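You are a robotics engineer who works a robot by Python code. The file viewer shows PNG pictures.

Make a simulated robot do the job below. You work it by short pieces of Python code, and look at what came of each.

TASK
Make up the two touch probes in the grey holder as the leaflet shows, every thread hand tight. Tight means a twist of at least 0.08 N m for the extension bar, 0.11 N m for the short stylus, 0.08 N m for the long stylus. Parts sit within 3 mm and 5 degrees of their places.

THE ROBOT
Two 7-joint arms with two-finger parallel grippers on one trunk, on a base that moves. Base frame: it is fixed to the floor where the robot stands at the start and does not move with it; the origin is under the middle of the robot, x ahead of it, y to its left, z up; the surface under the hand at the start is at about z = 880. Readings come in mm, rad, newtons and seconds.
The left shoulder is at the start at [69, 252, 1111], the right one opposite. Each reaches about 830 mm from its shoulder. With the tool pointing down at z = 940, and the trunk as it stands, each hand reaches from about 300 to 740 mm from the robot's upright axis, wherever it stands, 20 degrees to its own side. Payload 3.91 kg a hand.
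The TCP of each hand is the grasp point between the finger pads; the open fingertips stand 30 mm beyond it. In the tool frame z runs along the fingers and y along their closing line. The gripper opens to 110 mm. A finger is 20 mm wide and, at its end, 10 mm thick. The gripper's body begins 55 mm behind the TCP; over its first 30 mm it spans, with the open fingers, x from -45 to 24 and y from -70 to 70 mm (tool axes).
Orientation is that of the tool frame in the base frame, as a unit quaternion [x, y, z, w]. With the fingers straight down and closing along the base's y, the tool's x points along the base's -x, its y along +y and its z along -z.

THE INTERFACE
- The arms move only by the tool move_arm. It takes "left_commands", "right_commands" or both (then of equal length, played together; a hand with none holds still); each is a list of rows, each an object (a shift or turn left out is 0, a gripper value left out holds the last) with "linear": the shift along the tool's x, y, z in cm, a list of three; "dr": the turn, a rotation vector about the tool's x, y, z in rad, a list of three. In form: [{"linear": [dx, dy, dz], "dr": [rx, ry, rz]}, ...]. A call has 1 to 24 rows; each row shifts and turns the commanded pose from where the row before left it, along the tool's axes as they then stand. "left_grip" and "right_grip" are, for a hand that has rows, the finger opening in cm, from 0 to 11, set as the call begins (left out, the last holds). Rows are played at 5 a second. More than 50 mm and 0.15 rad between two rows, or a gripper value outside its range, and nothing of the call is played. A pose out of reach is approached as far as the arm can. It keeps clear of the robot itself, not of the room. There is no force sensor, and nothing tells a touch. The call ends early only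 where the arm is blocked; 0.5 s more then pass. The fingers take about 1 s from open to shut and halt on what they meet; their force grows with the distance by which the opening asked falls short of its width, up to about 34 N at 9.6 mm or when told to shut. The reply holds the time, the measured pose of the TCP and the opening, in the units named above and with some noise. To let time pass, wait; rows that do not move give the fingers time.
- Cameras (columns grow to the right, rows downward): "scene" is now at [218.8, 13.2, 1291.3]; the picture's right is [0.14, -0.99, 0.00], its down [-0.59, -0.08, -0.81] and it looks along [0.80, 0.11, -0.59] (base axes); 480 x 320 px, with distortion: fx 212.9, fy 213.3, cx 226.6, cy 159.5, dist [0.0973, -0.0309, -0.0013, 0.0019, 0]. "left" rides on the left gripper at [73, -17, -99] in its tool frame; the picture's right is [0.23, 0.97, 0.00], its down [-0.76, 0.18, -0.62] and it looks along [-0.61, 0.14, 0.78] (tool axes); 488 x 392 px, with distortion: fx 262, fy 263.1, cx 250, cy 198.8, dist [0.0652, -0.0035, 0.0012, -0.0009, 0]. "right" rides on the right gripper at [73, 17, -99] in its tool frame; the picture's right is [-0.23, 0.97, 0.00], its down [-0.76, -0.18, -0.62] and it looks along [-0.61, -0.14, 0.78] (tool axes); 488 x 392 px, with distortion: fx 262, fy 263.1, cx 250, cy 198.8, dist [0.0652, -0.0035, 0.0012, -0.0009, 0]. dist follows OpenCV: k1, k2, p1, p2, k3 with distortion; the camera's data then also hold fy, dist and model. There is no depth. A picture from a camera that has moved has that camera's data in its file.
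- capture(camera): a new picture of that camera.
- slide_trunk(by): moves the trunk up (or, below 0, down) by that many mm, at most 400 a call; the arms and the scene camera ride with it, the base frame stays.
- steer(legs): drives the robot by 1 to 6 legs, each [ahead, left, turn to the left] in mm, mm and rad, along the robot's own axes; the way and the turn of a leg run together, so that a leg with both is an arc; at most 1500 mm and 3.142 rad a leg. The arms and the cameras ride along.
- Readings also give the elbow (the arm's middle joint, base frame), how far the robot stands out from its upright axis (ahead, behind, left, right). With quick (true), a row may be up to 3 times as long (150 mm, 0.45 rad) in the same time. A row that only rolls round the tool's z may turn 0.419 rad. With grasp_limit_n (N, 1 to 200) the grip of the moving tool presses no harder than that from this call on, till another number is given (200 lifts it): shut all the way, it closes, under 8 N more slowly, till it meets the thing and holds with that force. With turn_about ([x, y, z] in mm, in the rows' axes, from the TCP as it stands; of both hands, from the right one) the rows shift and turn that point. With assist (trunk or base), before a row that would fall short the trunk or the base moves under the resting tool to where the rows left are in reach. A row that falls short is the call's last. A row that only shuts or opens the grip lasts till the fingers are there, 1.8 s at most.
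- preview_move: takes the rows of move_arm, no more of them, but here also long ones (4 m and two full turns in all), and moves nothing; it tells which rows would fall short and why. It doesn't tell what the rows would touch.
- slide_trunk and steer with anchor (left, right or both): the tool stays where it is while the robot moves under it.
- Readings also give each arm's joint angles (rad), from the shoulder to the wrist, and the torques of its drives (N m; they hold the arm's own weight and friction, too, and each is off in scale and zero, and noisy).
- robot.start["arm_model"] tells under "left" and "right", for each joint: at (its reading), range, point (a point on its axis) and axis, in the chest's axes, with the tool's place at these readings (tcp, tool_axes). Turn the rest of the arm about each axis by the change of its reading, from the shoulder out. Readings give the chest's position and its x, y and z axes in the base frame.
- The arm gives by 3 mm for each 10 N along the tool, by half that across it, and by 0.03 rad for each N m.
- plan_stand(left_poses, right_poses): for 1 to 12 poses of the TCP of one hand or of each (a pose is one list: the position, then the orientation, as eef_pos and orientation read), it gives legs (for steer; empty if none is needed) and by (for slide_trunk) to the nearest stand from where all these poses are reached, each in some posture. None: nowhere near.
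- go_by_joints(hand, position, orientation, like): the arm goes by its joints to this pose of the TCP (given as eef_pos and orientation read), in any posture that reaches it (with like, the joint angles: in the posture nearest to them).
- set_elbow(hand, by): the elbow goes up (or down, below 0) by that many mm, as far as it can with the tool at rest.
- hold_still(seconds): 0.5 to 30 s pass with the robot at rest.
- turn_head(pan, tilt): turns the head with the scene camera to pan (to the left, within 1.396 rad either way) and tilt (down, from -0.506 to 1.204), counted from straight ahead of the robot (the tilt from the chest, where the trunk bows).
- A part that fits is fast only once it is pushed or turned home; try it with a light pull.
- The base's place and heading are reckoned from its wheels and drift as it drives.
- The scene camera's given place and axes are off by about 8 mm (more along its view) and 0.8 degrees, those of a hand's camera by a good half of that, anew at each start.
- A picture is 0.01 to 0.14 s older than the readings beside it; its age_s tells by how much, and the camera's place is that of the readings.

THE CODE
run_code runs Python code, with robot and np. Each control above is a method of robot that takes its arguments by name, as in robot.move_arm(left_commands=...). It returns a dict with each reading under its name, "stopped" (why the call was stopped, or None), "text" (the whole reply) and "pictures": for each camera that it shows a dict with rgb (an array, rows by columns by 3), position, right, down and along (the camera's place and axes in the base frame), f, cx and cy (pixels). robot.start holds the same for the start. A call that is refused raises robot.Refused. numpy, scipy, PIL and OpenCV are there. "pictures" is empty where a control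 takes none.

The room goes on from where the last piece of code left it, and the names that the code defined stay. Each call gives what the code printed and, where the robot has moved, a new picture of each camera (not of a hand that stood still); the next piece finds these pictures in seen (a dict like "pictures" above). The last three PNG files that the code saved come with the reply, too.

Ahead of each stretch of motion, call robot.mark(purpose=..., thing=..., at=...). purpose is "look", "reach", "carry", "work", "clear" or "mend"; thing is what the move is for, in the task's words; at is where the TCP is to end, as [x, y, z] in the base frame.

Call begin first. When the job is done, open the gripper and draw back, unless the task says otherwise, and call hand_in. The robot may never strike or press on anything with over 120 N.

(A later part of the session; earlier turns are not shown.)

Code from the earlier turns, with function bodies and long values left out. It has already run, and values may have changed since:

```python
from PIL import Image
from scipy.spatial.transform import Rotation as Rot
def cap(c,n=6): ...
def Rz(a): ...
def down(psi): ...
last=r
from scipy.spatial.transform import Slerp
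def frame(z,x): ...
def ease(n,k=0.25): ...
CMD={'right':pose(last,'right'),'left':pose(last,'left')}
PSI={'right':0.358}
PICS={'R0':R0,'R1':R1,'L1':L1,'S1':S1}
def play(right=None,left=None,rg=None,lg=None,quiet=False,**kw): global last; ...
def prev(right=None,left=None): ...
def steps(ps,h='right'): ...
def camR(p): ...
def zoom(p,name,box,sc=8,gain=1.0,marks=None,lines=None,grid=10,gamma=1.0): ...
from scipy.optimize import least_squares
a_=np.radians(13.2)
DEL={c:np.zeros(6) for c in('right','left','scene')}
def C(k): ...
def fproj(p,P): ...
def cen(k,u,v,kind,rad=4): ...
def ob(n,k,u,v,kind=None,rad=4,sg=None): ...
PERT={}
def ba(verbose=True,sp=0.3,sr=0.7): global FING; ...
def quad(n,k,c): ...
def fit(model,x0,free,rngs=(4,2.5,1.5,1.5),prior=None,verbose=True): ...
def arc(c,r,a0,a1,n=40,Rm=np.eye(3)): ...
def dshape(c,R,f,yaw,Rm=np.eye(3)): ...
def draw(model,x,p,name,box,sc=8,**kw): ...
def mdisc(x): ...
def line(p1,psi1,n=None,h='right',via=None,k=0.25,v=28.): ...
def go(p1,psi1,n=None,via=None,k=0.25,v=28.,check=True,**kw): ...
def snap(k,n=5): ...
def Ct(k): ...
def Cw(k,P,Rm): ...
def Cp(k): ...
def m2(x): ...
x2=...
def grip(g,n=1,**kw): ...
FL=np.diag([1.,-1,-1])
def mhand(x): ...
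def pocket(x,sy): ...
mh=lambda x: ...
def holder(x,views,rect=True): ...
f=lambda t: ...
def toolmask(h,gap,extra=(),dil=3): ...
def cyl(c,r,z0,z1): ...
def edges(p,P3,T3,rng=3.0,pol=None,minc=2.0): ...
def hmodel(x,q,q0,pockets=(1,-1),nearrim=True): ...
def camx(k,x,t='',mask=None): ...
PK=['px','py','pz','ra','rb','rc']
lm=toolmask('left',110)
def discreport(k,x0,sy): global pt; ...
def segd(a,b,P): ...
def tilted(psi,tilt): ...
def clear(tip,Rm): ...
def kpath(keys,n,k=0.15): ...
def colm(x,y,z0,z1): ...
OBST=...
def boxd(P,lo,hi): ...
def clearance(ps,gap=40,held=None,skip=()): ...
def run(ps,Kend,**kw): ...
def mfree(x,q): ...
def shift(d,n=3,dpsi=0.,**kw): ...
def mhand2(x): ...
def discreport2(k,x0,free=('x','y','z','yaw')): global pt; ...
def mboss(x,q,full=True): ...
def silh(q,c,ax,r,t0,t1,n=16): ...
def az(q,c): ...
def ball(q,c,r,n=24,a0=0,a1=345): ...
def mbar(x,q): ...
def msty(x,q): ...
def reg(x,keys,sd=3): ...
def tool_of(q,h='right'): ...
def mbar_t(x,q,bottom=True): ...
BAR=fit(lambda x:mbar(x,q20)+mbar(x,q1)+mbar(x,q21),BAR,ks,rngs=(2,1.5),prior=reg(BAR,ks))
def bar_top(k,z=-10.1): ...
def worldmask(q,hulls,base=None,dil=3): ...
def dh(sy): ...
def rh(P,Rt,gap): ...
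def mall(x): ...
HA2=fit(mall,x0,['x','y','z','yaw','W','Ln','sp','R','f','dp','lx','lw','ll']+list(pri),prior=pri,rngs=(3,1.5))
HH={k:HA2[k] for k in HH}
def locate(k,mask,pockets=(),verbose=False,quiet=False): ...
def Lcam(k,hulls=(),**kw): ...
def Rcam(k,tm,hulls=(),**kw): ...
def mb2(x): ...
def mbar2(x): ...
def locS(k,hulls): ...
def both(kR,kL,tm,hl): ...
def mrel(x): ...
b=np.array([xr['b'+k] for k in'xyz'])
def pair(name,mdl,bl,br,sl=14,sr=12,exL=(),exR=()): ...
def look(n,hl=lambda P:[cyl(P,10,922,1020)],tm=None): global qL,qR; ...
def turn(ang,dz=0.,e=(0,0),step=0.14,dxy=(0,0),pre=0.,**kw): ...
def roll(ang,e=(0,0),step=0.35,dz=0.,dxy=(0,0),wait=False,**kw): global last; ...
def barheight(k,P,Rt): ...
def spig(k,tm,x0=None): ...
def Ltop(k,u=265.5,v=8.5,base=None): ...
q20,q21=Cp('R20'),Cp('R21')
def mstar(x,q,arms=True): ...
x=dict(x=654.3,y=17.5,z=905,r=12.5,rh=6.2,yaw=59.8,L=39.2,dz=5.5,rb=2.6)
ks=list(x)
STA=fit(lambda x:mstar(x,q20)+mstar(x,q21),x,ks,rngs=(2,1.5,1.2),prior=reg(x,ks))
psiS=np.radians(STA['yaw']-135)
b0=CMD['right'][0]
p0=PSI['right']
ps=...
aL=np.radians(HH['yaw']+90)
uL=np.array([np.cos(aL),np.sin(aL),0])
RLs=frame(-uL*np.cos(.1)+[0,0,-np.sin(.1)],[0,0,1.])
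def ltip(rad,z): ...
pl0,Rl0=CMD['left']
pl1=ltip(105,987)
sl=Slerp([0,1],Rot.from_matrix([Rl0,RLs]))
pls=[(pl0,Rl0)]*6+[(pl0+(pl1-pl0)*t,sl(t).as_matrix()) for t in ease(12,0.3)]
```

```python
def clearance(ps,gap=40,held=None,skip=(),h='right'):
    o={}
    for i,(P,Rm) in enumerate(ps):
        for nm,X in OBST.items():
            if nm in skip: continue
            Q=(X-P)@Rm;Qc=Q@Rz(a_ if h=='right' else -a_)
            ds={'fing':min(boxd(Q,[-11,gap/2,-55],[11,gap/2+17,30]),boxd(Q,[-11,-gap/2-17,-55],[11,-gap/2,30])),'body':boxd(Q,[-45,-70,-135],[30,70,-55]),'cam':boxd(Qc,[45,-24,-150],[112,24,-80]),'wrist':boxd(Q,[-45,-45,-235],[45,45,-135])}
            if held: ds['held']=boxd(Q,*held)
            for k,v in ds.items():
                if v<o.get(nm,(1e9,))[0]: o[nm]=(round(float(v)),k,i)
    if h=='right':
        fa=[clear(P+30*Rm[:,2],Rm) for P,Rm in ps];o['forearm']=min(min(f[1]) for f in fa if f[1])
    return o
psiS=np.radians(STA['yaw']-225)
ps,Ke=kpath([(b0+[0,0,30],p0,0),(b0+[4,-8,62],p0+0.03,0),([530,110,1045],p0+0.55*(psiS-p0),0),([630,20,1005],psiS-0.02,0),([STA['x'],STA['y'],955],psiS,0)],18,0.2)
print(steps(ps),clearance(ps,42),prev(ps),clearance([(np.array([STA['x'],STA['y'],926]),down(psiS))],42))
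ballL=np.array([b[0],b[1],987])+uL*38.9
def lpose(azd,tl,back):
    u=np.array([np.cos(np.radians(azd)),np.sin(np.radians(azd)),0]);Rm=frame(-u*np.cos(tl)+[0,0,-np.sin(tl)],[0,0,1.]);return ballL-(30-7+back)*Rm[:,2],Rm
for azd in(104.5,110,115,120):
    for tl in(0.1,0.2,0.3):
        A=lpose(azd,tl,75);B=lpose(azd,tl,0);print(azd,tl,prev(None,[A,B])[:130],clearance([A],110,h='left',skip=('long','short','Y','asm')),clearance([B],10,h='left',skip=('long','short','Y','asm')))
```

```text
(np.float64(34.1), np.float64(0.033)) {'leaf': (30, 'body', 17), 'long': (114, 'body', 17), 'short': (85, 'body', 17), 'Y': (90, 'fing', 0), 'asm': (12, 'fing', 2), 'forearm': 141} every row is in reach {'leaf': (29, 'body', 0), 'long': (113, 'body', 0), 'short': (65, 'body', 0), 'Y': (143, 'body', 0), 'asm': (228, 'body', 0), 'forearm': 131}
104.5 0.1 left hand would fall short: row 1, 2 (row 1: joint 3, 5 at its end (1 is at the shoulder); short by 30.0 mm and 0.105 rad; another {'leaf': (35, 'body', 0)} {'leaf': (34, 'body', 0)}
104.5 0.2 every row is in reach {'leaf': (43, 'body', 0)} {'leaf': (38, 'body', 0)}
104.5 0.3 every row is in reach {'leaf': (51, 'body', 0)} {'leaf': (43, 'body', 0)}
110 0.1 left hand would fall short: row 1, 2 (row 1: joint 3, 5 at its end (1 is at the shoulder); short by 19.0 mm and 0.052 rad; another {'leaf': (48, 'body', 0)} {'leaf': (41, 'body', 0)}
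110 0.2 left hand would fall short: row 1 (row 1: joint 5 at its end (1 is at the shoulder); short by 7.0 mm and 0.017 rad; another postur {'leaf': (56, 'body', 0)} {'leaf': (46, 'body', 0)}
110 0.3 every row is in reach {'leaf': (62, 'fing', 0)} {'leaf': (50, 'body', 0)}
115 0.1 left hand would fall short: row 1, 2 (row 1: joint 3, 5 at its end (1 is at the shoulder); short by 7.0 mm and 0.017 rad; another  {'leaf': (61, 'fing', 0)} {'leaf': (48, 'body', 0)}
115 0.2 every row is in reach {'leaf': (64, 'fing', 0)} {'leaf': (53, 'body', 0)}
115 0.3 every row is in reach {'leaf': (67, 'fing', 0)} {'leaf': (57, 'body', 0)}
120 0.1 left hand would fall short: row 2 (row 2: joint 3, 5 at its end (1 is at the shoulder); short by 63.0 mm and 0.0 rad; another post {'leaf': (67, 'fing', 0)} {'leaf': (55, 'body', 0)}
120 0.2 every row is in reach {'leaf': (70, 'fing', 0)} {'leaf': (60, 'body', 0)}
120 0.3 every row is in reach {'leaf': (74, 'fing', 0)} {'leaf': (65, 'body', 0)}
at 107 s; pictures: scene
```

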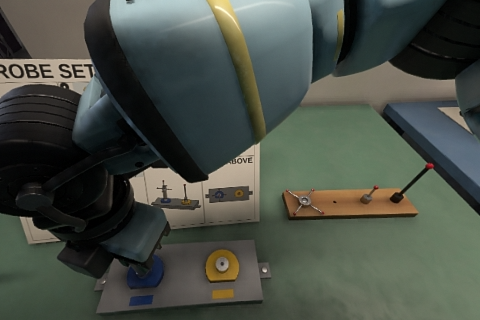

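```python
robot.mark(purpose="clear",thing="extension bar",at=[float(v) for v in b0+[0,0,60]])
grip(42,grasp_limit_n=200)
pl1,Rl1=lpose(110,0.3,75);sl=Slerp([0,1],Rot.from_matrix([Rl0,Rl1]))
pls=[(pl0,Rl0)]*6+[(pl0+(pl1-pl0)*t,sl(t).as_matrix()) for t in ease(10,0.3)]
ps,Ke=kpath([(b0+[0,0,30],p0,0),(b0+[4,-8,62],p0+0.03,0),([530,110,1045],p0+0.55*(psiS-p0),0),([628,12,1005],psiS-0.02,0),([STA['x'],STA['y'],955],psiS,0)],18,0.2)
print(prev(ps,pls))
PICS['L38']=cap('left',6);print(Ltop('L38',265.3,9.6))
robot.mark(purpose="reach",thing="star stylus",at=[STA['x'],STA['y'],926])
if prev(ps,pls)=='every row is in reach':
    play(ps,pls);PSI['right']=psiS
    p=snap('R39',8);pl_=snap('L39',8)
    p['mask']=toolmask('right',42,dil=2)
    x39=fit(lambda x:mstar(x,p),STA,['x','y','z','yaw'],rngs=(4,3,2,1.5),prior=reg(STA,['x','y','z','yaw']))
    draw(lambda x:mstar(x,p),x39,p,'a.png',(170,70,340,220),6,gamma=0.7)
```

```text
t=107.6 stopped=None
 right p=[465.7 274.9 979.8] err=[1.1 0.6 0.1] rerr(mrad)=[ 0.22  4.   -3.7 ] gap=42.3 q=[2.553, -0.066, -1.803, 1.799, -1.136, 1.232, 2.201] tau=[14.14, 4.94, 5.74, -2.62, 0.19, -0.02, -0.09] elbow=[588.4, 8.1, 1260.8]
 chest=[224.8, 84.3, 1122.2] ["right joints allow a turn about the tool's z of: [0.873, -5.236]"]
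every row is in reach
[-0.32 -0.14 71.62]
t=111.7 stopped=None
 right p=[656.1  18.1 952.9] err=[ 1.57  0.8  -2.1 ] rerr(mrad)=[1.73 2.24 3.94] gap=42.3 q=[2.461, 0.86, -1.916, 2.117, -1.379, 1.401, 1.3] tau=[13.89, -0.48, 6.8, -1.27, 0.17, -0.12, -0.15] elbow=[623.8, -286.7, 1189.5]
 left p=[ 424.4  399.7 1016.1] err=[0.71 0.33 0.14] rerr(mrad)=[-4.06  2.76 -2.05] gap=110.1 q=[2.079, 1.569, -1.709, 2.276, 2.751, -0.871, 1.691] tau=[4.81, 0.59, 8.74, 2.31, 0.71, 0.01, 0.15] elbow=[66.5, 649.2, 1104.6]
 chest=[225.2, 86.3, 1118.4] ["left joints allow a turn about the tool's z of: [4.538, -1.222]", "right joints allow a turn about the tool's z of: [1.745, -4.189]"]
R39 tool from cam [656.23  18.5  952.5 ] err [ 1.7   1.19 -2.5 ] [1.18 3.99 4.61]
L39 tool from cam [ 423.33  399.32 1015.9 ] err [-0.36 -0.05 -0.06] [-3.56  3.54 -1.69]
{'x': 655.13, 'y': 18.17, 'z': 906.86, 'yaw': 59.48} n 108 med 0.19
at 112 s; pictures: scene, right, left, a.png
```

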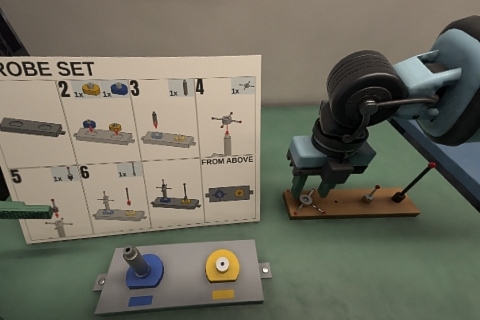

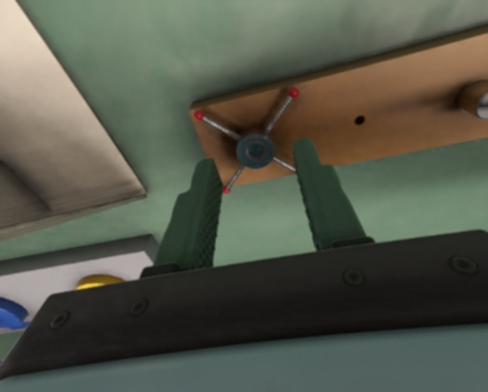

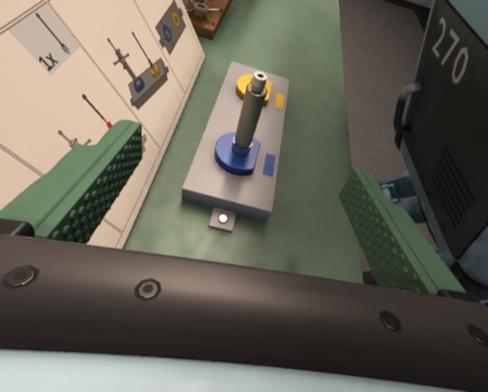

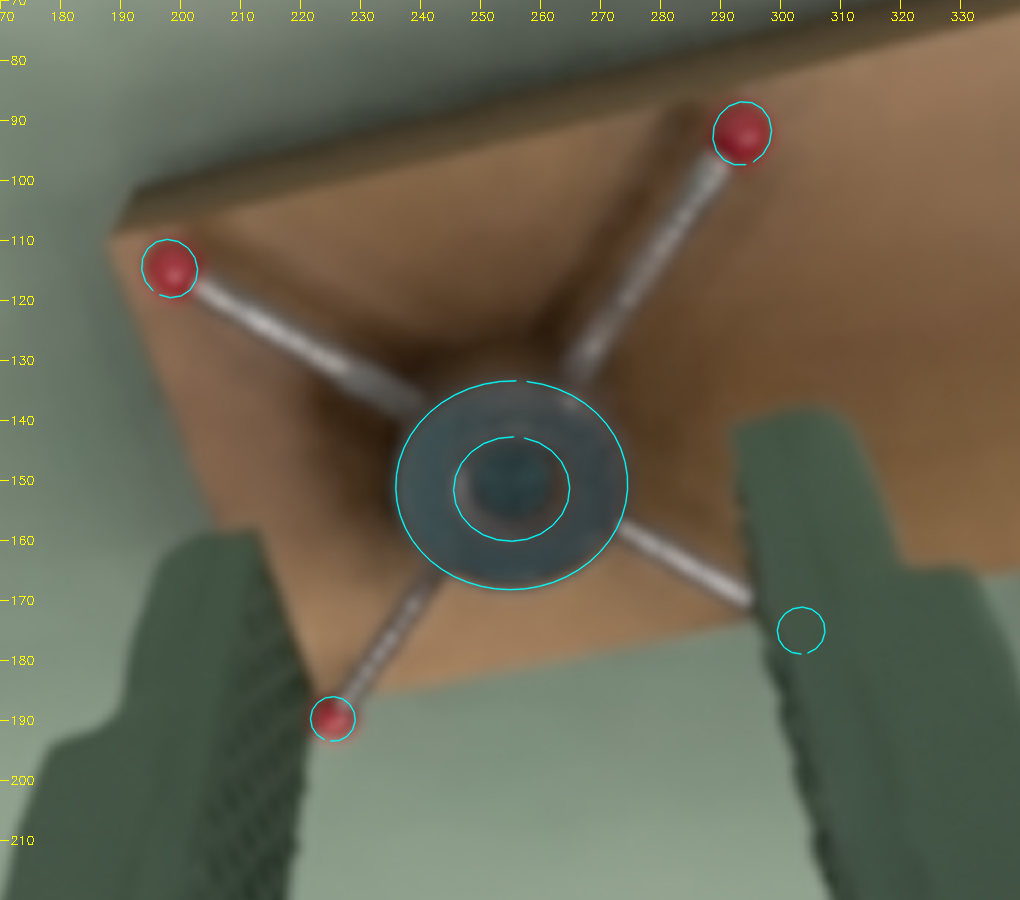

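```python
for n,uv in(('s1',(198.3,114.5)),('s2',(293.7,92)),('s4',(225.4,189.6))): ob(n,'R39',*uv,'red',7)
Dk=DEL['right'].copy();Dl=DEL['left'].copy();Ds=DEL['scene'].copy()
ba(False,0.7,1.5);print(DEL['right'],Dk,PERT['R39'],PERT['R21'])
qa,qb,qc=Cp('R20'),Cp('R21'),Cp('R39');qc['mask']=toolmask('right',42,dil=2);ks=list(STA)
STA=fit(lambda x:mstar(x,qa)+mstar(x,qb)+mstar(x,qc),STA,ks,rngs=(2,1.5,1.2),prior=reg(STA,ks))
P,Rt=tool_of(qc);rel=np.array([STA[k] for k in'xyz'])-P;print('star top - tool',rel,P-CMD['right'][0])
DEL['right'],DEL['left'],DEL['scene']=Dk,Dl,Ds
x_=fit(lambda x:mstar(x,p),STA,['x','y','z','yaw'],rngs=(3,2,1.5),prior=reg(STA,['x','y','z','yaw']));print(np.array([x_[k] for k in'xyz'])-tool_of(p)[0])
```

```text
[-2.84 -1.61  0.08  5.61 -0.37  1.43] [-2.82 -1.85 -0.06  2.31 -0.34  1.5 ] [ 0.45  0.26 -0.35  0.02  0.53 -0.17] [ 0.11 -0.48  0.68  0.62 -0.36  0.02]
{'x': 654.34, 'y': 17.48, 'z': 904.93, 'r': 11.91, 'rh': 5.91, 'yaw': 59.45, 'L': 39.18, 'dz': 5.47, 'rb': 2.61} n 352 med 0.21
star top - tool [ -1.93  -0.51 -48.  ] [ 1.73  0.68 -2.07]
{'x': 654.59, 'y': 18.11, 'z': 905.86, 'yaw': 59.47} n 105 med 0.17
[ -1.64  -0.39 -46.64]
at 112 s; pictures: none, as the robot has not moved
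```

```python
shift([-1.6,-0.4,-26.0],4,dpsi=-0.004,rg=32)
snap('R40',6)
def mstar_t(x,q):
    Rm=Rot.from_rotvec([x['a']/1000,x['b']/1000,0]).as_matrix()@FL;c=np.array([x['x'],x['y'],x['z']])
    o=[(q,*arc(c,STA['r'],0,355,48,Rm),None),(q,*arc(c,STA['rh'],0,350,24,Rm),None)]
    for k in range(4):
        t=np.radians(x['yaw']+90*k);o.append((q,*ball(q,c+Rm@[STA['L']*np.cos(t),STA['L']*np.sin(t),-STA['dz']],STA['rb'],16),None))
    return o
pt=Ct('R40');pt['mask']=toolmask('right',32,dil=2);x=dict(x=0,y=0,z=21,yaw=45,a=0,b=0)
xs=fit(lambda x:mstar_t(x,pt),x,['x','y','z','yaw'],rngs=(4,3,2,1.5),prior=reg(x,['x','y','z','yaw']))
draw(lambda x:mstar_t(x,pt),xs,pt,'a.png',(170,90,340,240),6,gamma=0.7)
```

```text
t=112.8 stopped=None
 right p=[654.1  17.6 929. ] err=[1.17 0.7  0.  ] rerr(mrad)=[-0.25  1.98  7.94] gap=32.2 q=[2.41, 0.859, -1.939, 2.129, -1.44, 1.363, 1.319] tau=[13.86, -0.35, 6.63, -0.93, 0.25, -0.05, -0.13] elbow=[626.3, -287.0, 1178.4]
 chest=[225.3, 86.3, 1118.3] ["right joints allow a turn about the tool's z of: [1.745, -4.189]"]
R40 tool from cam [653.56  19.28 926.9 ] err [ 0.62  2.38 -2.1 ] [1.19 2.71 7.49]
{'x': 0.23, 'y': 0.13, 'z': 21.11, 'yaw': 44.7} n 91 med 0.19
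at 113 s; pictures: scene, right, a.png
```

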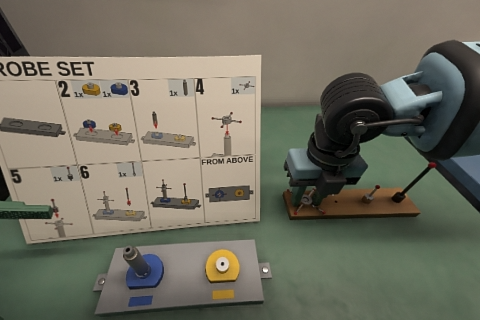

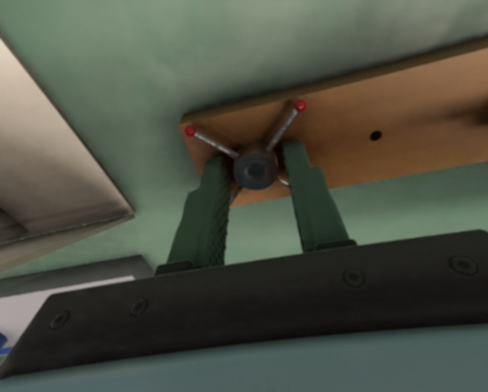

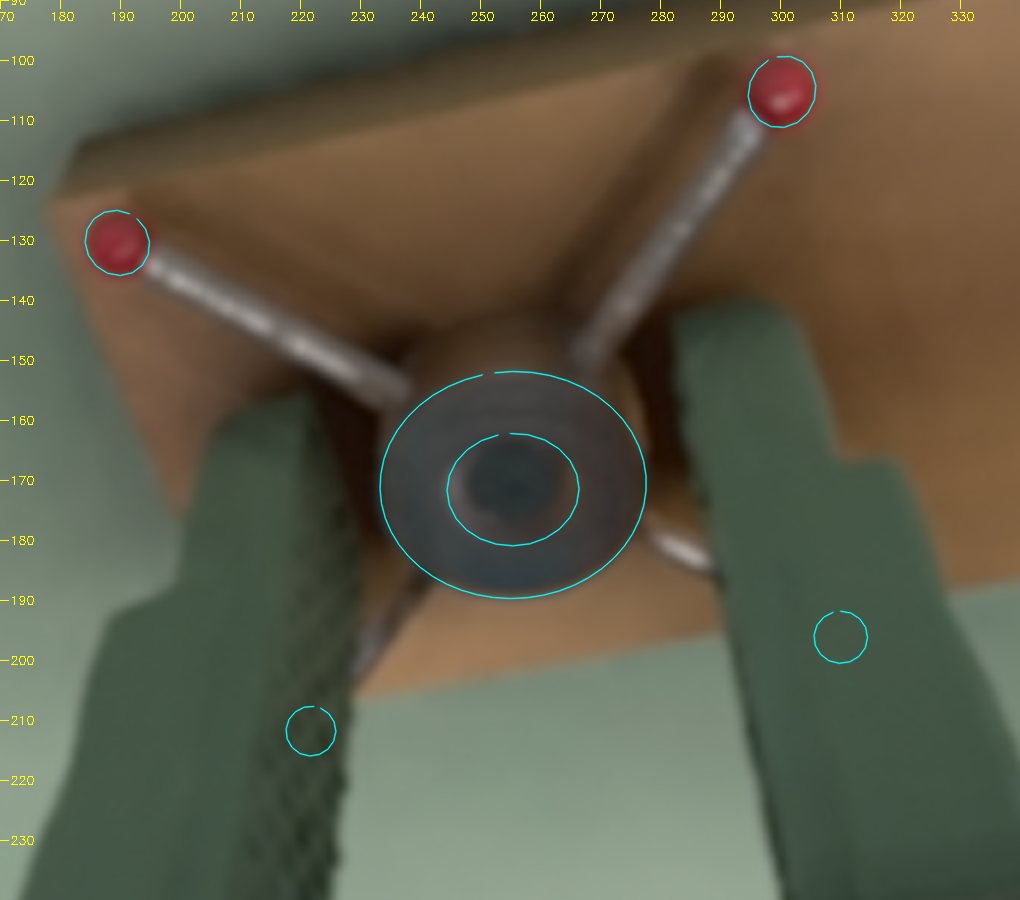

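```python
grip(0,grasp_limit_n=22)
snap('R41',6);pt=Ct('R41');pt['mask']=toolmask('right',last['right_finger_gap'],dil=2)
xs=fit(lambda x:mstar_t(x,pt),xs,['x','y','z','yaw'],rngs=(3,2,1.5),prior=reg(xs,['x','y','z','yaw']))
psiP=np.radians(HH['yaw']-90-xs['yaw'])
if 22<last['right_finger_gap']<26:
    b0=CMD['right'][0];p0=PSI['right'];tp=np.array([b[0]-0.8,b[1]+0.5,1038])-down(psiP)@[xs['x'],xs['y'],0];print(psiP,tp)
    ps,Ke=kpath([(b0+[0,0,14],p0,0),(b0+[-2,0,35],p0,0),([610,20,1015],p0+0.1,0),([520,130,1058],p0+0.6*(psiP-p0),0),(tp+[3,-10,16],psiP,0),(tp,psiP,0)],18,0.22)
    print(steps(ps),clearance(ps,24,([-30,-30,20],[30,30,35])));print(np.array([p for p,_ in ps[:4]])-b0)
    robot.mark(purpose="carry",thing="star stylus onto the extension bar",at=[float(v) for v in tp-[0,0,22]])
    run(ps,Ke)
    p=snap('R42',8);pl_=snap('L42',8)
    zoom(p,'a.png',(170,70,340,240),6,gamma=0.7);zoom(pl_,'b.png',(200,20,320,180),7,gamma=0.7)
```

```text
t=113.9 stopped=None
 right p=[653.7  18.5 927.7] err=[ 0.77  1.6  -1.3 ] rerr(mrad)=[-0.25  1.98  7.94] gap=24.0 q=[2.41, 0.857, -1.937, 2.126, -1.44, 1.363, 1.318] tau=[13.66, -0.47, 6.66, -1.03, 0.15, -0.02, -0.14] elbow=[625.3, -282.8, 1178.4]
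 chest=[225.2, 86.4, 1118.4] ["right joints allow a turn about the tool's z of: [1.745, -4.189]"]
R41 tool from cam [655.3   18.99 926.79] err [ 2.37  2.09 -2.21] [0.94 1.25 7.06]
{'x': -0.76, 'y': -0.12, 'z': 21.22, 'yaw': 44.94} n 84 med 0.22
-2.10145784525077 [ 465.16  274.84 1038.  ]
(np.float64(32.2), np.float64(0.08)) {'leaf': (29, 'body', 0), 'long': (113, 'body', 0), 'short': (72, 'body', 0), 'Y': (102, 'held', 12), 'asm': (11, 'held', 17), 'forearm': 136}
[[  0.     0.     8.38]
 [ -0.4    0.    22.55]
 [ -3.67   0.04  41.21]
 [-18.16   0.86  63.62]]
t=117.9 stopped=None
 right p=[ 466.   276.4 1037.2] err=[ 0.84  1.56 -0.8 ] rerr(mrad)=[-3.72  2.48 -1.84] gap=24.0 q=[2.525, -0.033, -1.616, 1.744, -1.131, 1.442, 1.058] tau=[14.54, 4.79, 7.08, -3.37, 0.25, 0.03, -0.16] elbow=[594.5, -1.3, 1253.8]
 chest=[224.6, 84.7, 1122.1] ["right joints allow a turn about the tool's z of: [2.094, -4.189]"]
R42 tool from cam [ 465.84  275.97 1037.13] err [ 0.68  1.13 -0.87] [-1.38  1.15 -2.19]
L42 tool from cam [ 423.3   399.42 1015.9 ] err [-0.39  0.04 -0.06] [-3.57  3.63 -1.91]
at 118 s; pictures: scene, right, a.png, b.png
```

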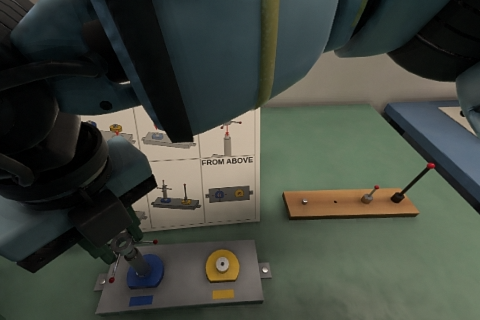

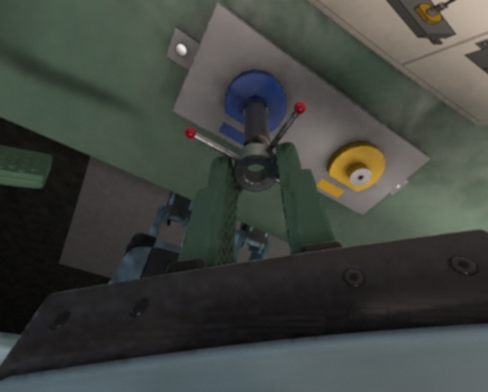

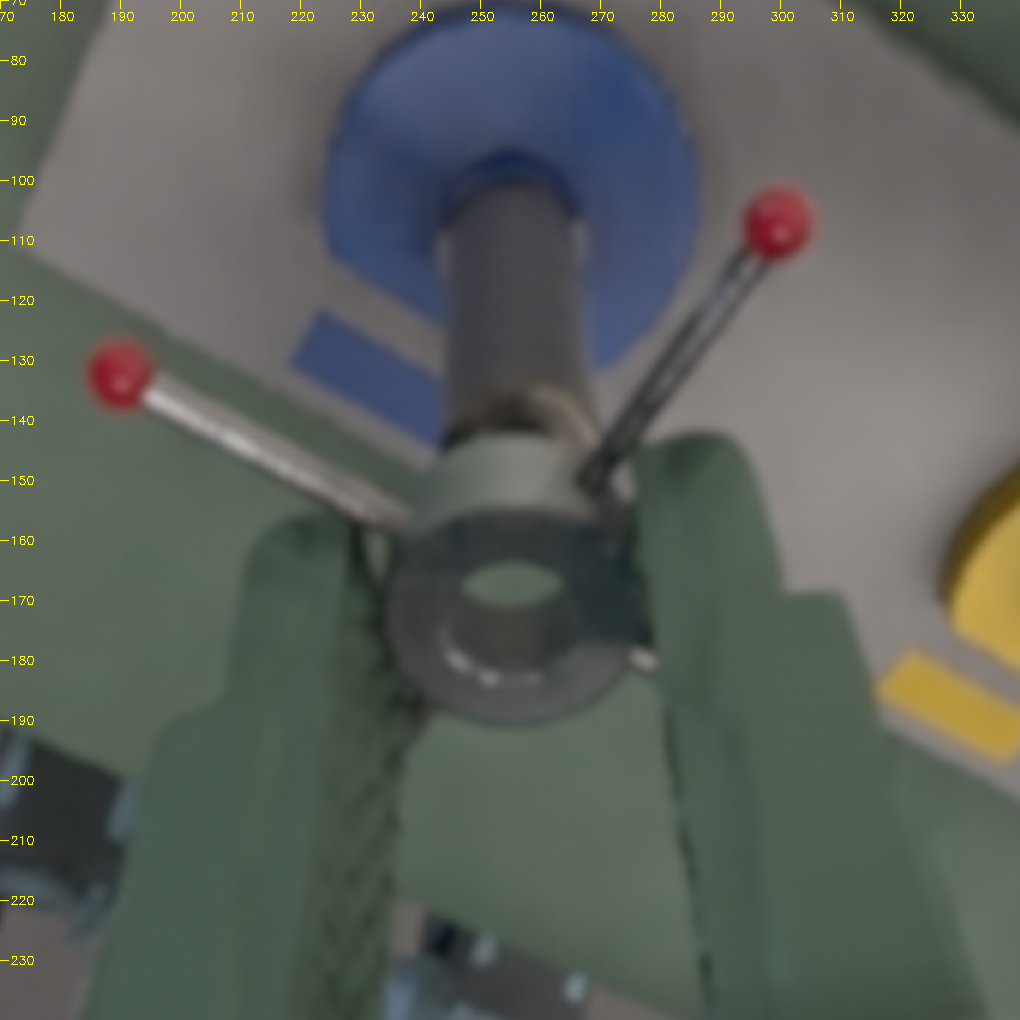

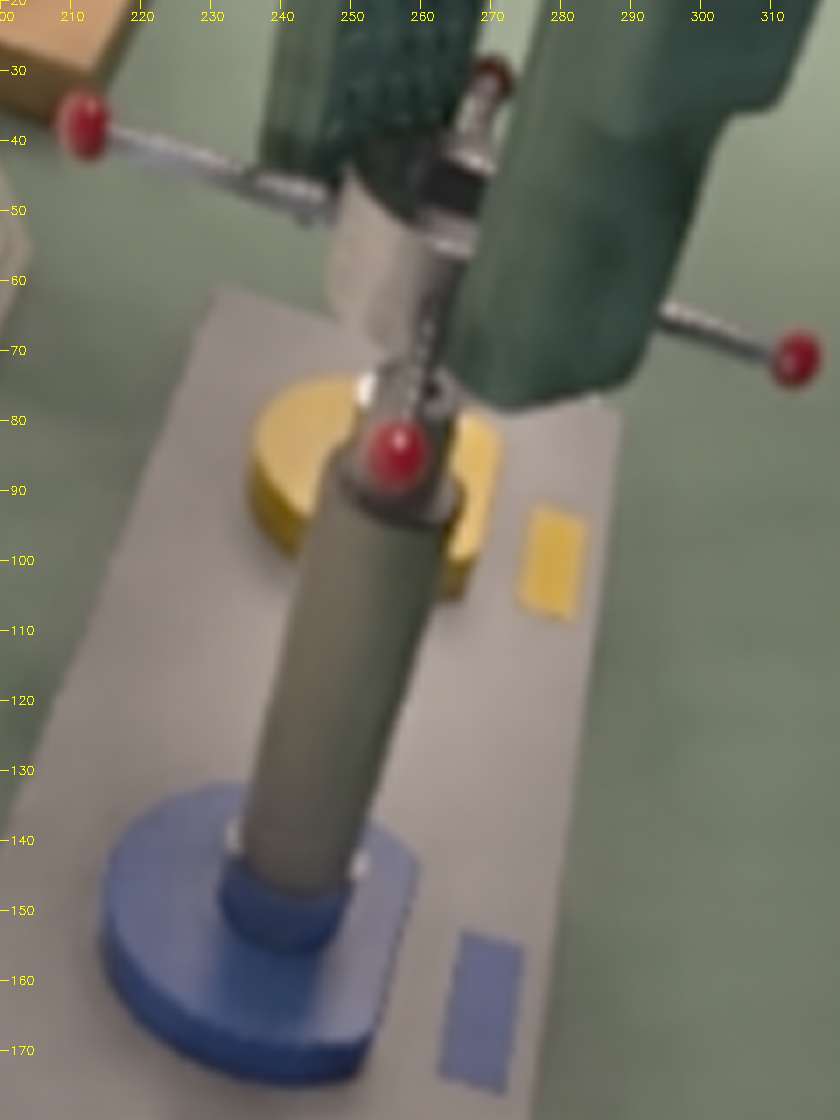

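```python
def locL(k,hulls=(),mask=None,x0=None,verbose=True):
    x=dict(HH);pri={}
    for j,nm in enumerate(PK): x[nm]=HA2[nm+'L2']*(1 if j>=3 else 0.7) if x0 is None else x0[j];pri[nm]=(x[nm],2.0 if j<3 else 4.0)
    q0=C(k);m=worldmask(q0,dh(1)+dh(-1)+[cyl(b,10,922,995)]+list(hulls),lm if mask is None else mask,5)
    x=fit(lambda x:hmodel(x,camx(k,x,'',m),q0,()),x,PK,prior=pri,rngs=(5,3,2,1.5),verbose=verbose);return camx(k,x)
qL39=locL('L39')
stm=toolmask('right',24,[cyl([0,0],13,20,36)]+[cyl([27.7,27.7*s_],4,23,30) for s_ in(1,-1)])
def starcams(n,tm=None):
    P,Rt=locate('R%d'%n,worldmask(C('R%d'%n),dh(1)+dh(-1)+[cyl(b,10,922,995)],stm if tm is None else tm,4));qR=Cw('R%d'%n,P,Rt)
    return P,Rt,qR,locL('L%d'%n,rh(P,Rt,24)+[cyl(P,43,P[2]-31,P[2]-21)],verbose=False)
P,Rt,qR,qL=starcams(42);print(qL['position']-qL39['position'])
qR['mask']=toolmask('right',24,dil=2)
def mB(x):
    c=np.array([x['x'],x['y'],b[2]]);ax=np.array([x['ax'],x['ay'],1000.])/1000;t=c+ax*x['H'];s_=c+ax*x['h'];aR=az(qR,c);aL=az(qL39,c)
    return [(qL39,*e,None) for e in silh(qL39,c,ax,BAR['r'],3,56,30)]+[(qL39,*arc(t,BAR['rs'],0,350,30),None),(qL39,*arc(t,BAR['rh'],0,340,12),None)]+[(qR,*e,None) for e in silh(qR,c,ax,BAR['r'],12,56,24)]+[(qR,*arc(c,x2['rb'],aR-60,aR+60,16),None),(qL39,*arc(c,x2['rb'],aL-90,aL+90,16),None)]
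x=dict(x=b[0],y=b[1],ax=0,ay=0,H=71.6,h=59.5)
xB=fit(mB,x,['x','y','ax','ay','H'],prior={**reg(x,['x','y','H'],1.5),'ax':(0,6),'ay':(0,6)},rngs=(2,1.5,1.2))
SP=np.array([xB['x']+xB['ax']*xB['H']/1000,xB['y']+xB['ay']*xB['H']/1000,b[2]+xB['H']]);print('spigot top',SP)
def mS(x,lballs=(0,1,2)):
    Rm=Rot.from_rotvec([x['a']/1000,x['b']/1000,0]).as_matrix();c=np.array([x['x'],x['y'],x['z']]);a=az(qR,c)
    o=[(qR,*arc(c,STA['r'],0,355,48,Rm),None)]
    for k in range(4):
        t=np.radians(x['yaw']+90*k);B_=c+Rm@[STA['L']*np.cos(t),STA['L']*np.sin(t),-STA['dz']]
        o.append((qR,*ball(qR,B_,STA['rb'],16),None))
        if k in lballs:o.append((qL,*ball(qL,B_,STA['rb'],16),None))
    return o
c0=P+Rt@[xs['x'],xs['y'],xs['z']];x=dict(x=c0[0],y=c0[1],z=c0[2],yaw=14.5,a=0,b=0);print(c0)
xS=fit(mS,x,list(x),prior={**reg(x,['x','y','z','yaw'],2),'a':(0,10),'b':(0,10)},rngs=(3,2,1.5))
c=np.array([xS[k] for k in'xyz']);print('star top - spigot',c-SP,'in tool',Rt.T@(c-P))
Image.fromarray(np.hstack([draw(mB,xB,qL39,None,(225,60,280,165),8,gamma=0.7),draw(mS,xS,qL,None,(200,15,320,120),8,gamma=0.7)])).save('a.png')
```

```text
{'px': 0.62, 'py': 1.55, 'pz': -1.49, 'ra': -2.71, 'rb': -0.24, 'rc': -2.74} n 203 med 0.11
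R42 located [ 465.76  276.64 1036.91] vs cmd [ 0.59  1.8  -1.09] [-1.62 -2.29 -2.3 ]
[-1.51 -0.04 -0.88]
{'x': 465.59, 'y': 273.41, 'ax': -2.36, 'ay': -0.59, 'H': 71.97} n 162 med 0.12
spigot top [465.42 273.37 993.93]
[ 465.31  276.01 1015.69]
{'x': 465.1, 'y': 275.8, 'z': 1015.57, 'yaw': 14.75, 'a': -16.92, 'b': -16.42} n 114 med 0.25
star top - spigot [-0.32  2.43 21.64] in tool [-1.05 -0.2  21.34]
at 118 s; pictures: a.png
```

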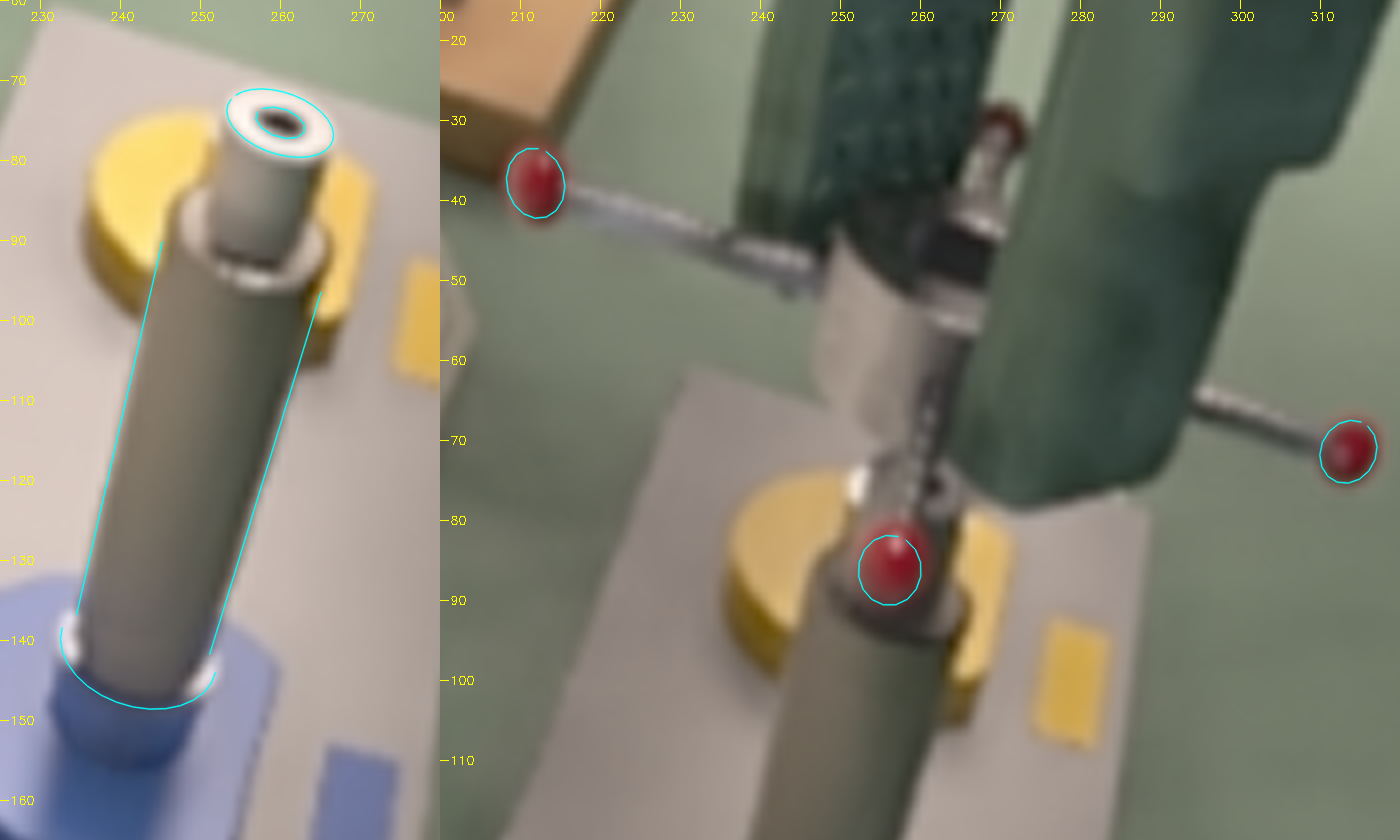

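```python
QL0=qL39
def Lfix(k,hulls=(),mask=None,verbose=False):
    def mk(x,m=None):
        q=dict(PICS[k]);q['position']=QL0['position']+[x['px'],x['py'],x['pz']];q['right'],q['down'],q['along']=(Rot.from_rotvec(np.array([x['ra'],x['rb'],x['rc']])/1000).as_matrix()@camR(QL0)).T
        if m is not None:q['mask']=m
        return q
    x=dict(HH,**{n:0. for n in PK});q0=mk(x);m=worldmask(q0,dh(1)+dh(-1)+[cyl(b,10,922,995)]+list(hulls),lm if mask is None else mask,4)
    x=fit(lambda x:hmodel(x,mk(x,m),q0,()),x,PK,prior={n:(0,0.06 if j<3 else 0.25) for j,n in enumerate(PK)},rngs=(2,1.5),verbose=verbose);return mk(x)
qL=Lfix('L42',rh(P,Rt,24)+[cyl(P,43,P[2]-31,P[2]-21)],verbose=True)
xS=fit(mS,xS,list(xS),prior={**reg(xS,['x','y','z','yaw'],2),'a':(0,10),'b':(0,10)},rngs=(3,2,1.5))
c=np.array([xS[k] for k in'xyz']);print('star top - spigot',c-SP,'in tool',Rt.T@(c-P))
Image.fromarray(np.hstack([draw(mS,xS,qL,None,(200,15,320,120),7,gamma=0.7),zoom(qR,None,(225,90,290,195),7,gamma=0.6,lines=[fproj(qR,e) for e in(arc(SP-[0,0,12.1],8.8,0,360)[0],arc(SP,5.5,0,360)[0],arc(c,11.9,0,360)[0],arc(c-[0,0,12.5],11.9,0,360)[0])])])).save('a.png')
```

```text
{'px': -0.04, 'py': -0.01, 'pz': -0.02, 'ra': 0.04, 'rb': 0.13, 'rc': -0.01} n 151 med 0.13
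{'x': 465.36, 'y': 275.95, 'z': 1016.06, 'yaw': 14.97, 'a': -17.63, 'b': -21.63} n 113 med 0.23
star top - spigot [-0.06  2.58 22.13] in tool [-0.79 -0.05 20.85]
at 118 s; pictures: a.png
```

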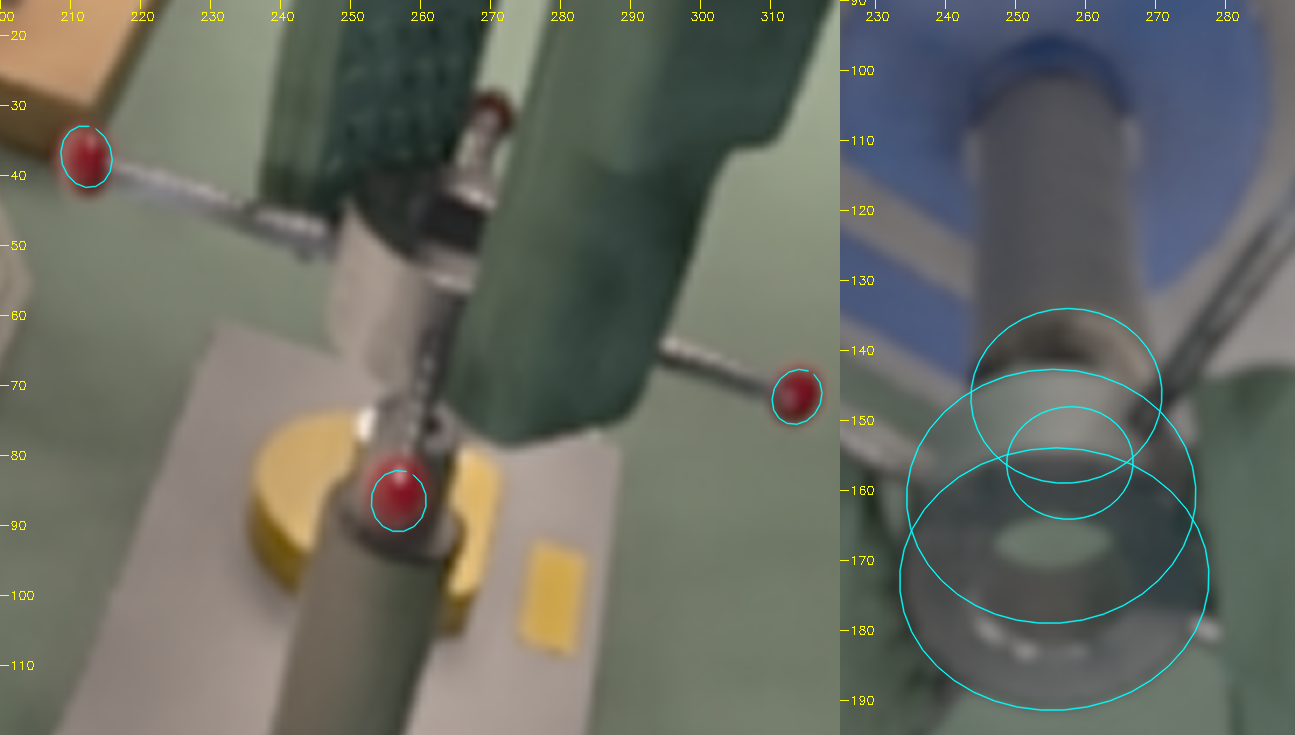

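```python
def starballs(x):
    Rm=Rot.from_rotvec([x[4]/1000,x[5]/1000,0]).as_matrix();return np.array([x[:3]+Rm@[STA['L']*np.cos(np.radians(x[3]+90*k)),STA['L']*np.sin(np.radians(x[3]+90*k)),-STA['dz']] for k in range(4)])
def starfit(x0,obs,tilt=8.,verbose=True):
    """obs: (key,cam,ball index)"""
    x=np.array(x0,float)
    for it in range(2):
        B_=starballs(x);uv=[]
        for k,q,i in obs:
            u=fproj(q,B_[i])[0];rad=int(round(q['f']*STA['rb']/((B_[i]-q['position'])@q['along'])*1.25+2.5));uv.append(cen(k,*u,'red',rad))
        f=lambda v:np.r_[np.concatenate([(fproj(q,starballs(v)[i])[0]-u)/0.3 for (k,q,i),u in zip(obs,uv)]),v[4:]/tilt,(v[:3]-x0[:3])/3]
        so=least_squares(f,x,loss='soft_l1');x=so.x
    if verbose: print('star',x,'res px',(so.fun[:2*len(obs)]*0.3).round(1))
    return x
xst=starfit(np.r_[c,14.5,0,0],[('R42',qR,0),('R42',qR,1),('L42',qL,0),('L42',qL,1),('L42',qL,2)]);print(xst[:3]-SP,Rt.T@(xst[:3]-P))
```

```text
star [ 465.34  275.98 1016.17   14.48   -1.18   -2.59] res px [ 0.4 -0.2 -0.2  0.4  0.1  0.  -0.3  0.1  0.1  0. ]
[-0.08  2.62 22.24] [-0.77 -0.08 20.74]
at 118 s; pictures: none, as the robot has not moved
```

```python
shift([0.1,-2.6,-8],3)
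def starlook(n,x0,obs=(('R',0),('R',1),('L',0),('L',1),('L',2)),tm=None,gap=24):
    global qR,qL
    snap('R%d'%n,6);PICS['L%d'%n]=cap('left',6)
    P,Rt=locate('R%d'%n,worldmask(C('R%d'%n),dh(1)+dh(-1)+[cyl(b,10,922,995)],stm if tm is None else tm,4));qR=Cw('R%d'%n,P,Rt)
    qL=Lfix('L%d'%n,rh(P,Rt,gap)+[cyl(P,43,P[2]-31,P[2]-21)])
    x0=np.array(x0);x0[:3]=P+Rt@[-0.77,-0.08,20.8]
    x=starfit(x0,[(c_+str(n),qR if c_=='R' else qL,i) for c_,i in obs]);print('star top - spigot',x[:3]-SP,'in tool',Rt.T@(x[:3]-P))
    Image.fromarray(np.hstack([zoom(qL,None,(200,25,320,130),7,gamma=0.7),zoom(qR,None,(215,95,300,200),7,gamma=0.6)])).save('a.png')
    return x
xst=starlook(43,xst)
```

```text
t=118.8 stopped=None
 right p=[ 465.7  271.6 1030.1] err=[ 0.44 -0.64  0.1 ] rerr(mrad)=[-3.72  2.48 -1.84] gap=24.0 q=[2.515, -0.026, -1.628, 1.763, -1.145, 1.429, 1.066] tau=[14.52, 4.88, 6.88, -2.74, 0.08, -0.09, -0.14] elbow=[595.1, -2.4, 1251.5]
 chest=[224.7, 84.6, 1122.1] ["right joints allow a turn about the tool's z of: [2.094, -4.189]"]
R43 tool from cam [ 466.24  273.88 1028.98] err [ 0.97  1.64 -1.02] [-0.74  2.7  -3.12]
R43 located [ 466.35  273.68 1029.01] vs cmd [ 1.09  1.44 -0.99] [-1.85 -3.28 -2.72]
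star [ 466.03  272.96 1008.11   14.42    3.86   -0.02] res px [ 0.5 -0.3 -0.2  0.4  0.2 -0.1 -0.3  0.3  0.3  0. ]
star top - spigot [ 0.61 -0.41 14.18] in tool [-0.79  0.01 20.9 ]
at 119 s; pictures: scene, right, a.png
```

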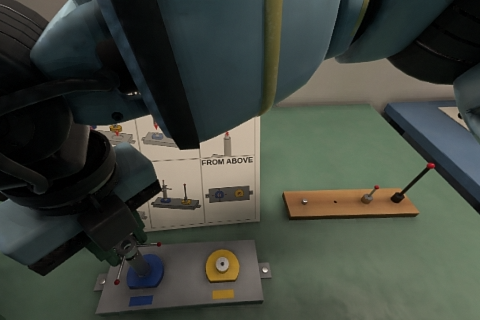

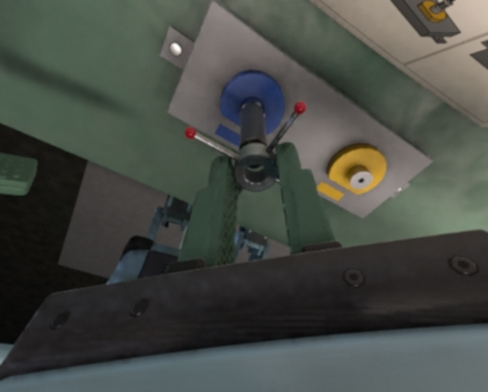

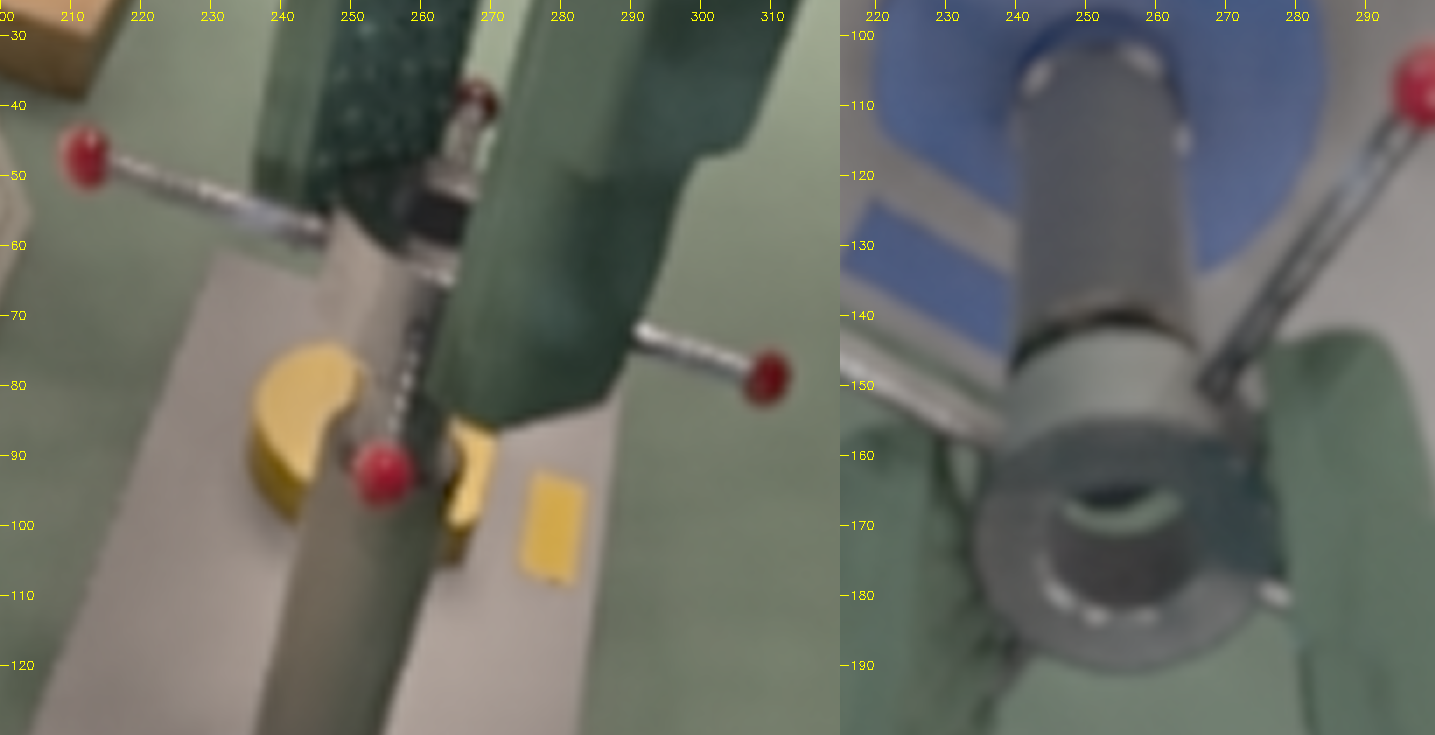

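```python
b0=CMD['right'][0]
play([(b0+d,CMD['right'][1]) for d in([-.55,.35,-0.5],[-.55,.35,-2.5],[-.55,.35,-5])])
xst=starlook(44,xst)
```

```text
t=119.8 stopped=None
 right p=[ 465.8  272.8 1027.9] err=[1.09 0.21 2.9 ] rerr(mrad)=[-0.99  1.74  2.62] gap=24.0 q=[2.51, -0.026, -1.63, 1.766, -1.152, 1.424, 1.061] tau=[12.08, 4.04, 5.43, -1.93, 0.16, 0.01, -0.2] elbow=[601.8, -1.7, 1252.4]
 chest=[224.4, 84.4, 1122.2] ["right joints allow a turn about the tool's z of: [2.094, -4.189]"]
R44 tool from cam [ 466.01  273.74 1026.77] err [1.29 1.15 1.77] [0.45 1.79 3.86]
R44 located [ 466.37  273.78 1026.58] vs cmd [1.65 1.19 1.58] [-0.15 -2.93  2.5 ]
star [ 465.98  273.08 1005.75   14.78    1.93   -1.68] res px [ 0.4 -0.2 -0.2  0.5  0.1 -0.  -0.4  0.2  0.2  0. ]
star top - spigot [ 0.56 -0.28 11.83] in tool [-0.83 -0.04 20.83]
at 120 s; pictures: scene, a.png
```

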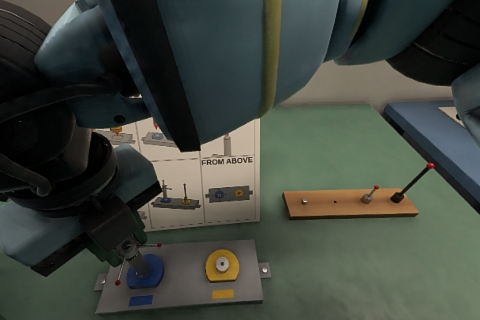

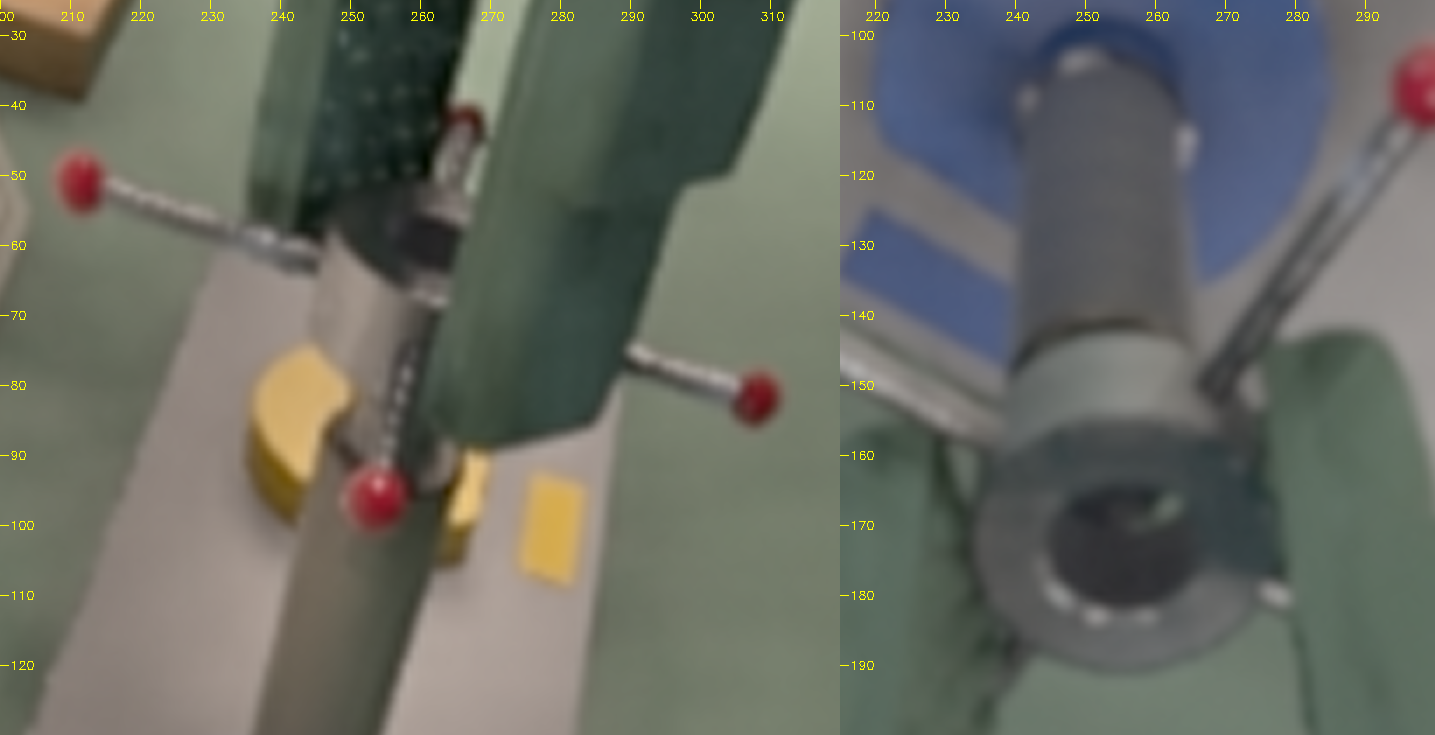

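```python
b0=CMD['right'][0]
play([(b0+d,CMD['right'][1]) for d in([-.2,.1,1.4],[-.6,.35,1.6],[-.6,.35,1.0],[-.5,.3,-0.5])])
xst=starlook(45,xst)
```

```text
t=120.8 stopped=None
 right p=[ 465.5  272.8 1027.9] err=[ 1.29 -0.09  3.4 ] rerr(mrad)=[-0.99  1.74  5.36] gap=24.0 q=[2.51, -0.026, -1.63, 1.766, -1.154, 1.424, 1.061] tau=[11.81, 3.55, 4.45, -1.89, 0.3, -0.31, -0.2] elbow=[601.8, -1.7, 1252.4]
 chest=[224.5, 84.4, 1122.2] ["right joints allow a turn about the tool's z of: [2.094, -4.189]"]
R45 tool from cam [ 466.08  273.83 1027.23] err [1.87 0.94 2.73] [1.66 2.38 6.29]
R45 located [ 466.06  273.71 1026.73] vs cmd [1.85 0.82 2.23] [ 0.95 -3.66  6.24]
star [ 465.68  273.04 1005.64   14.96    7.36   -5.71] res px [ 0.4 -0.2 -0.2  0.3  0.2 -0.  -0.4  0.4  0.3 -0.1]
star top - spigot [ 0.26 -0.33 11.71] in tool [-0.83 -0.05 21.08]
at 121 s; pictures: scene, a.png
```

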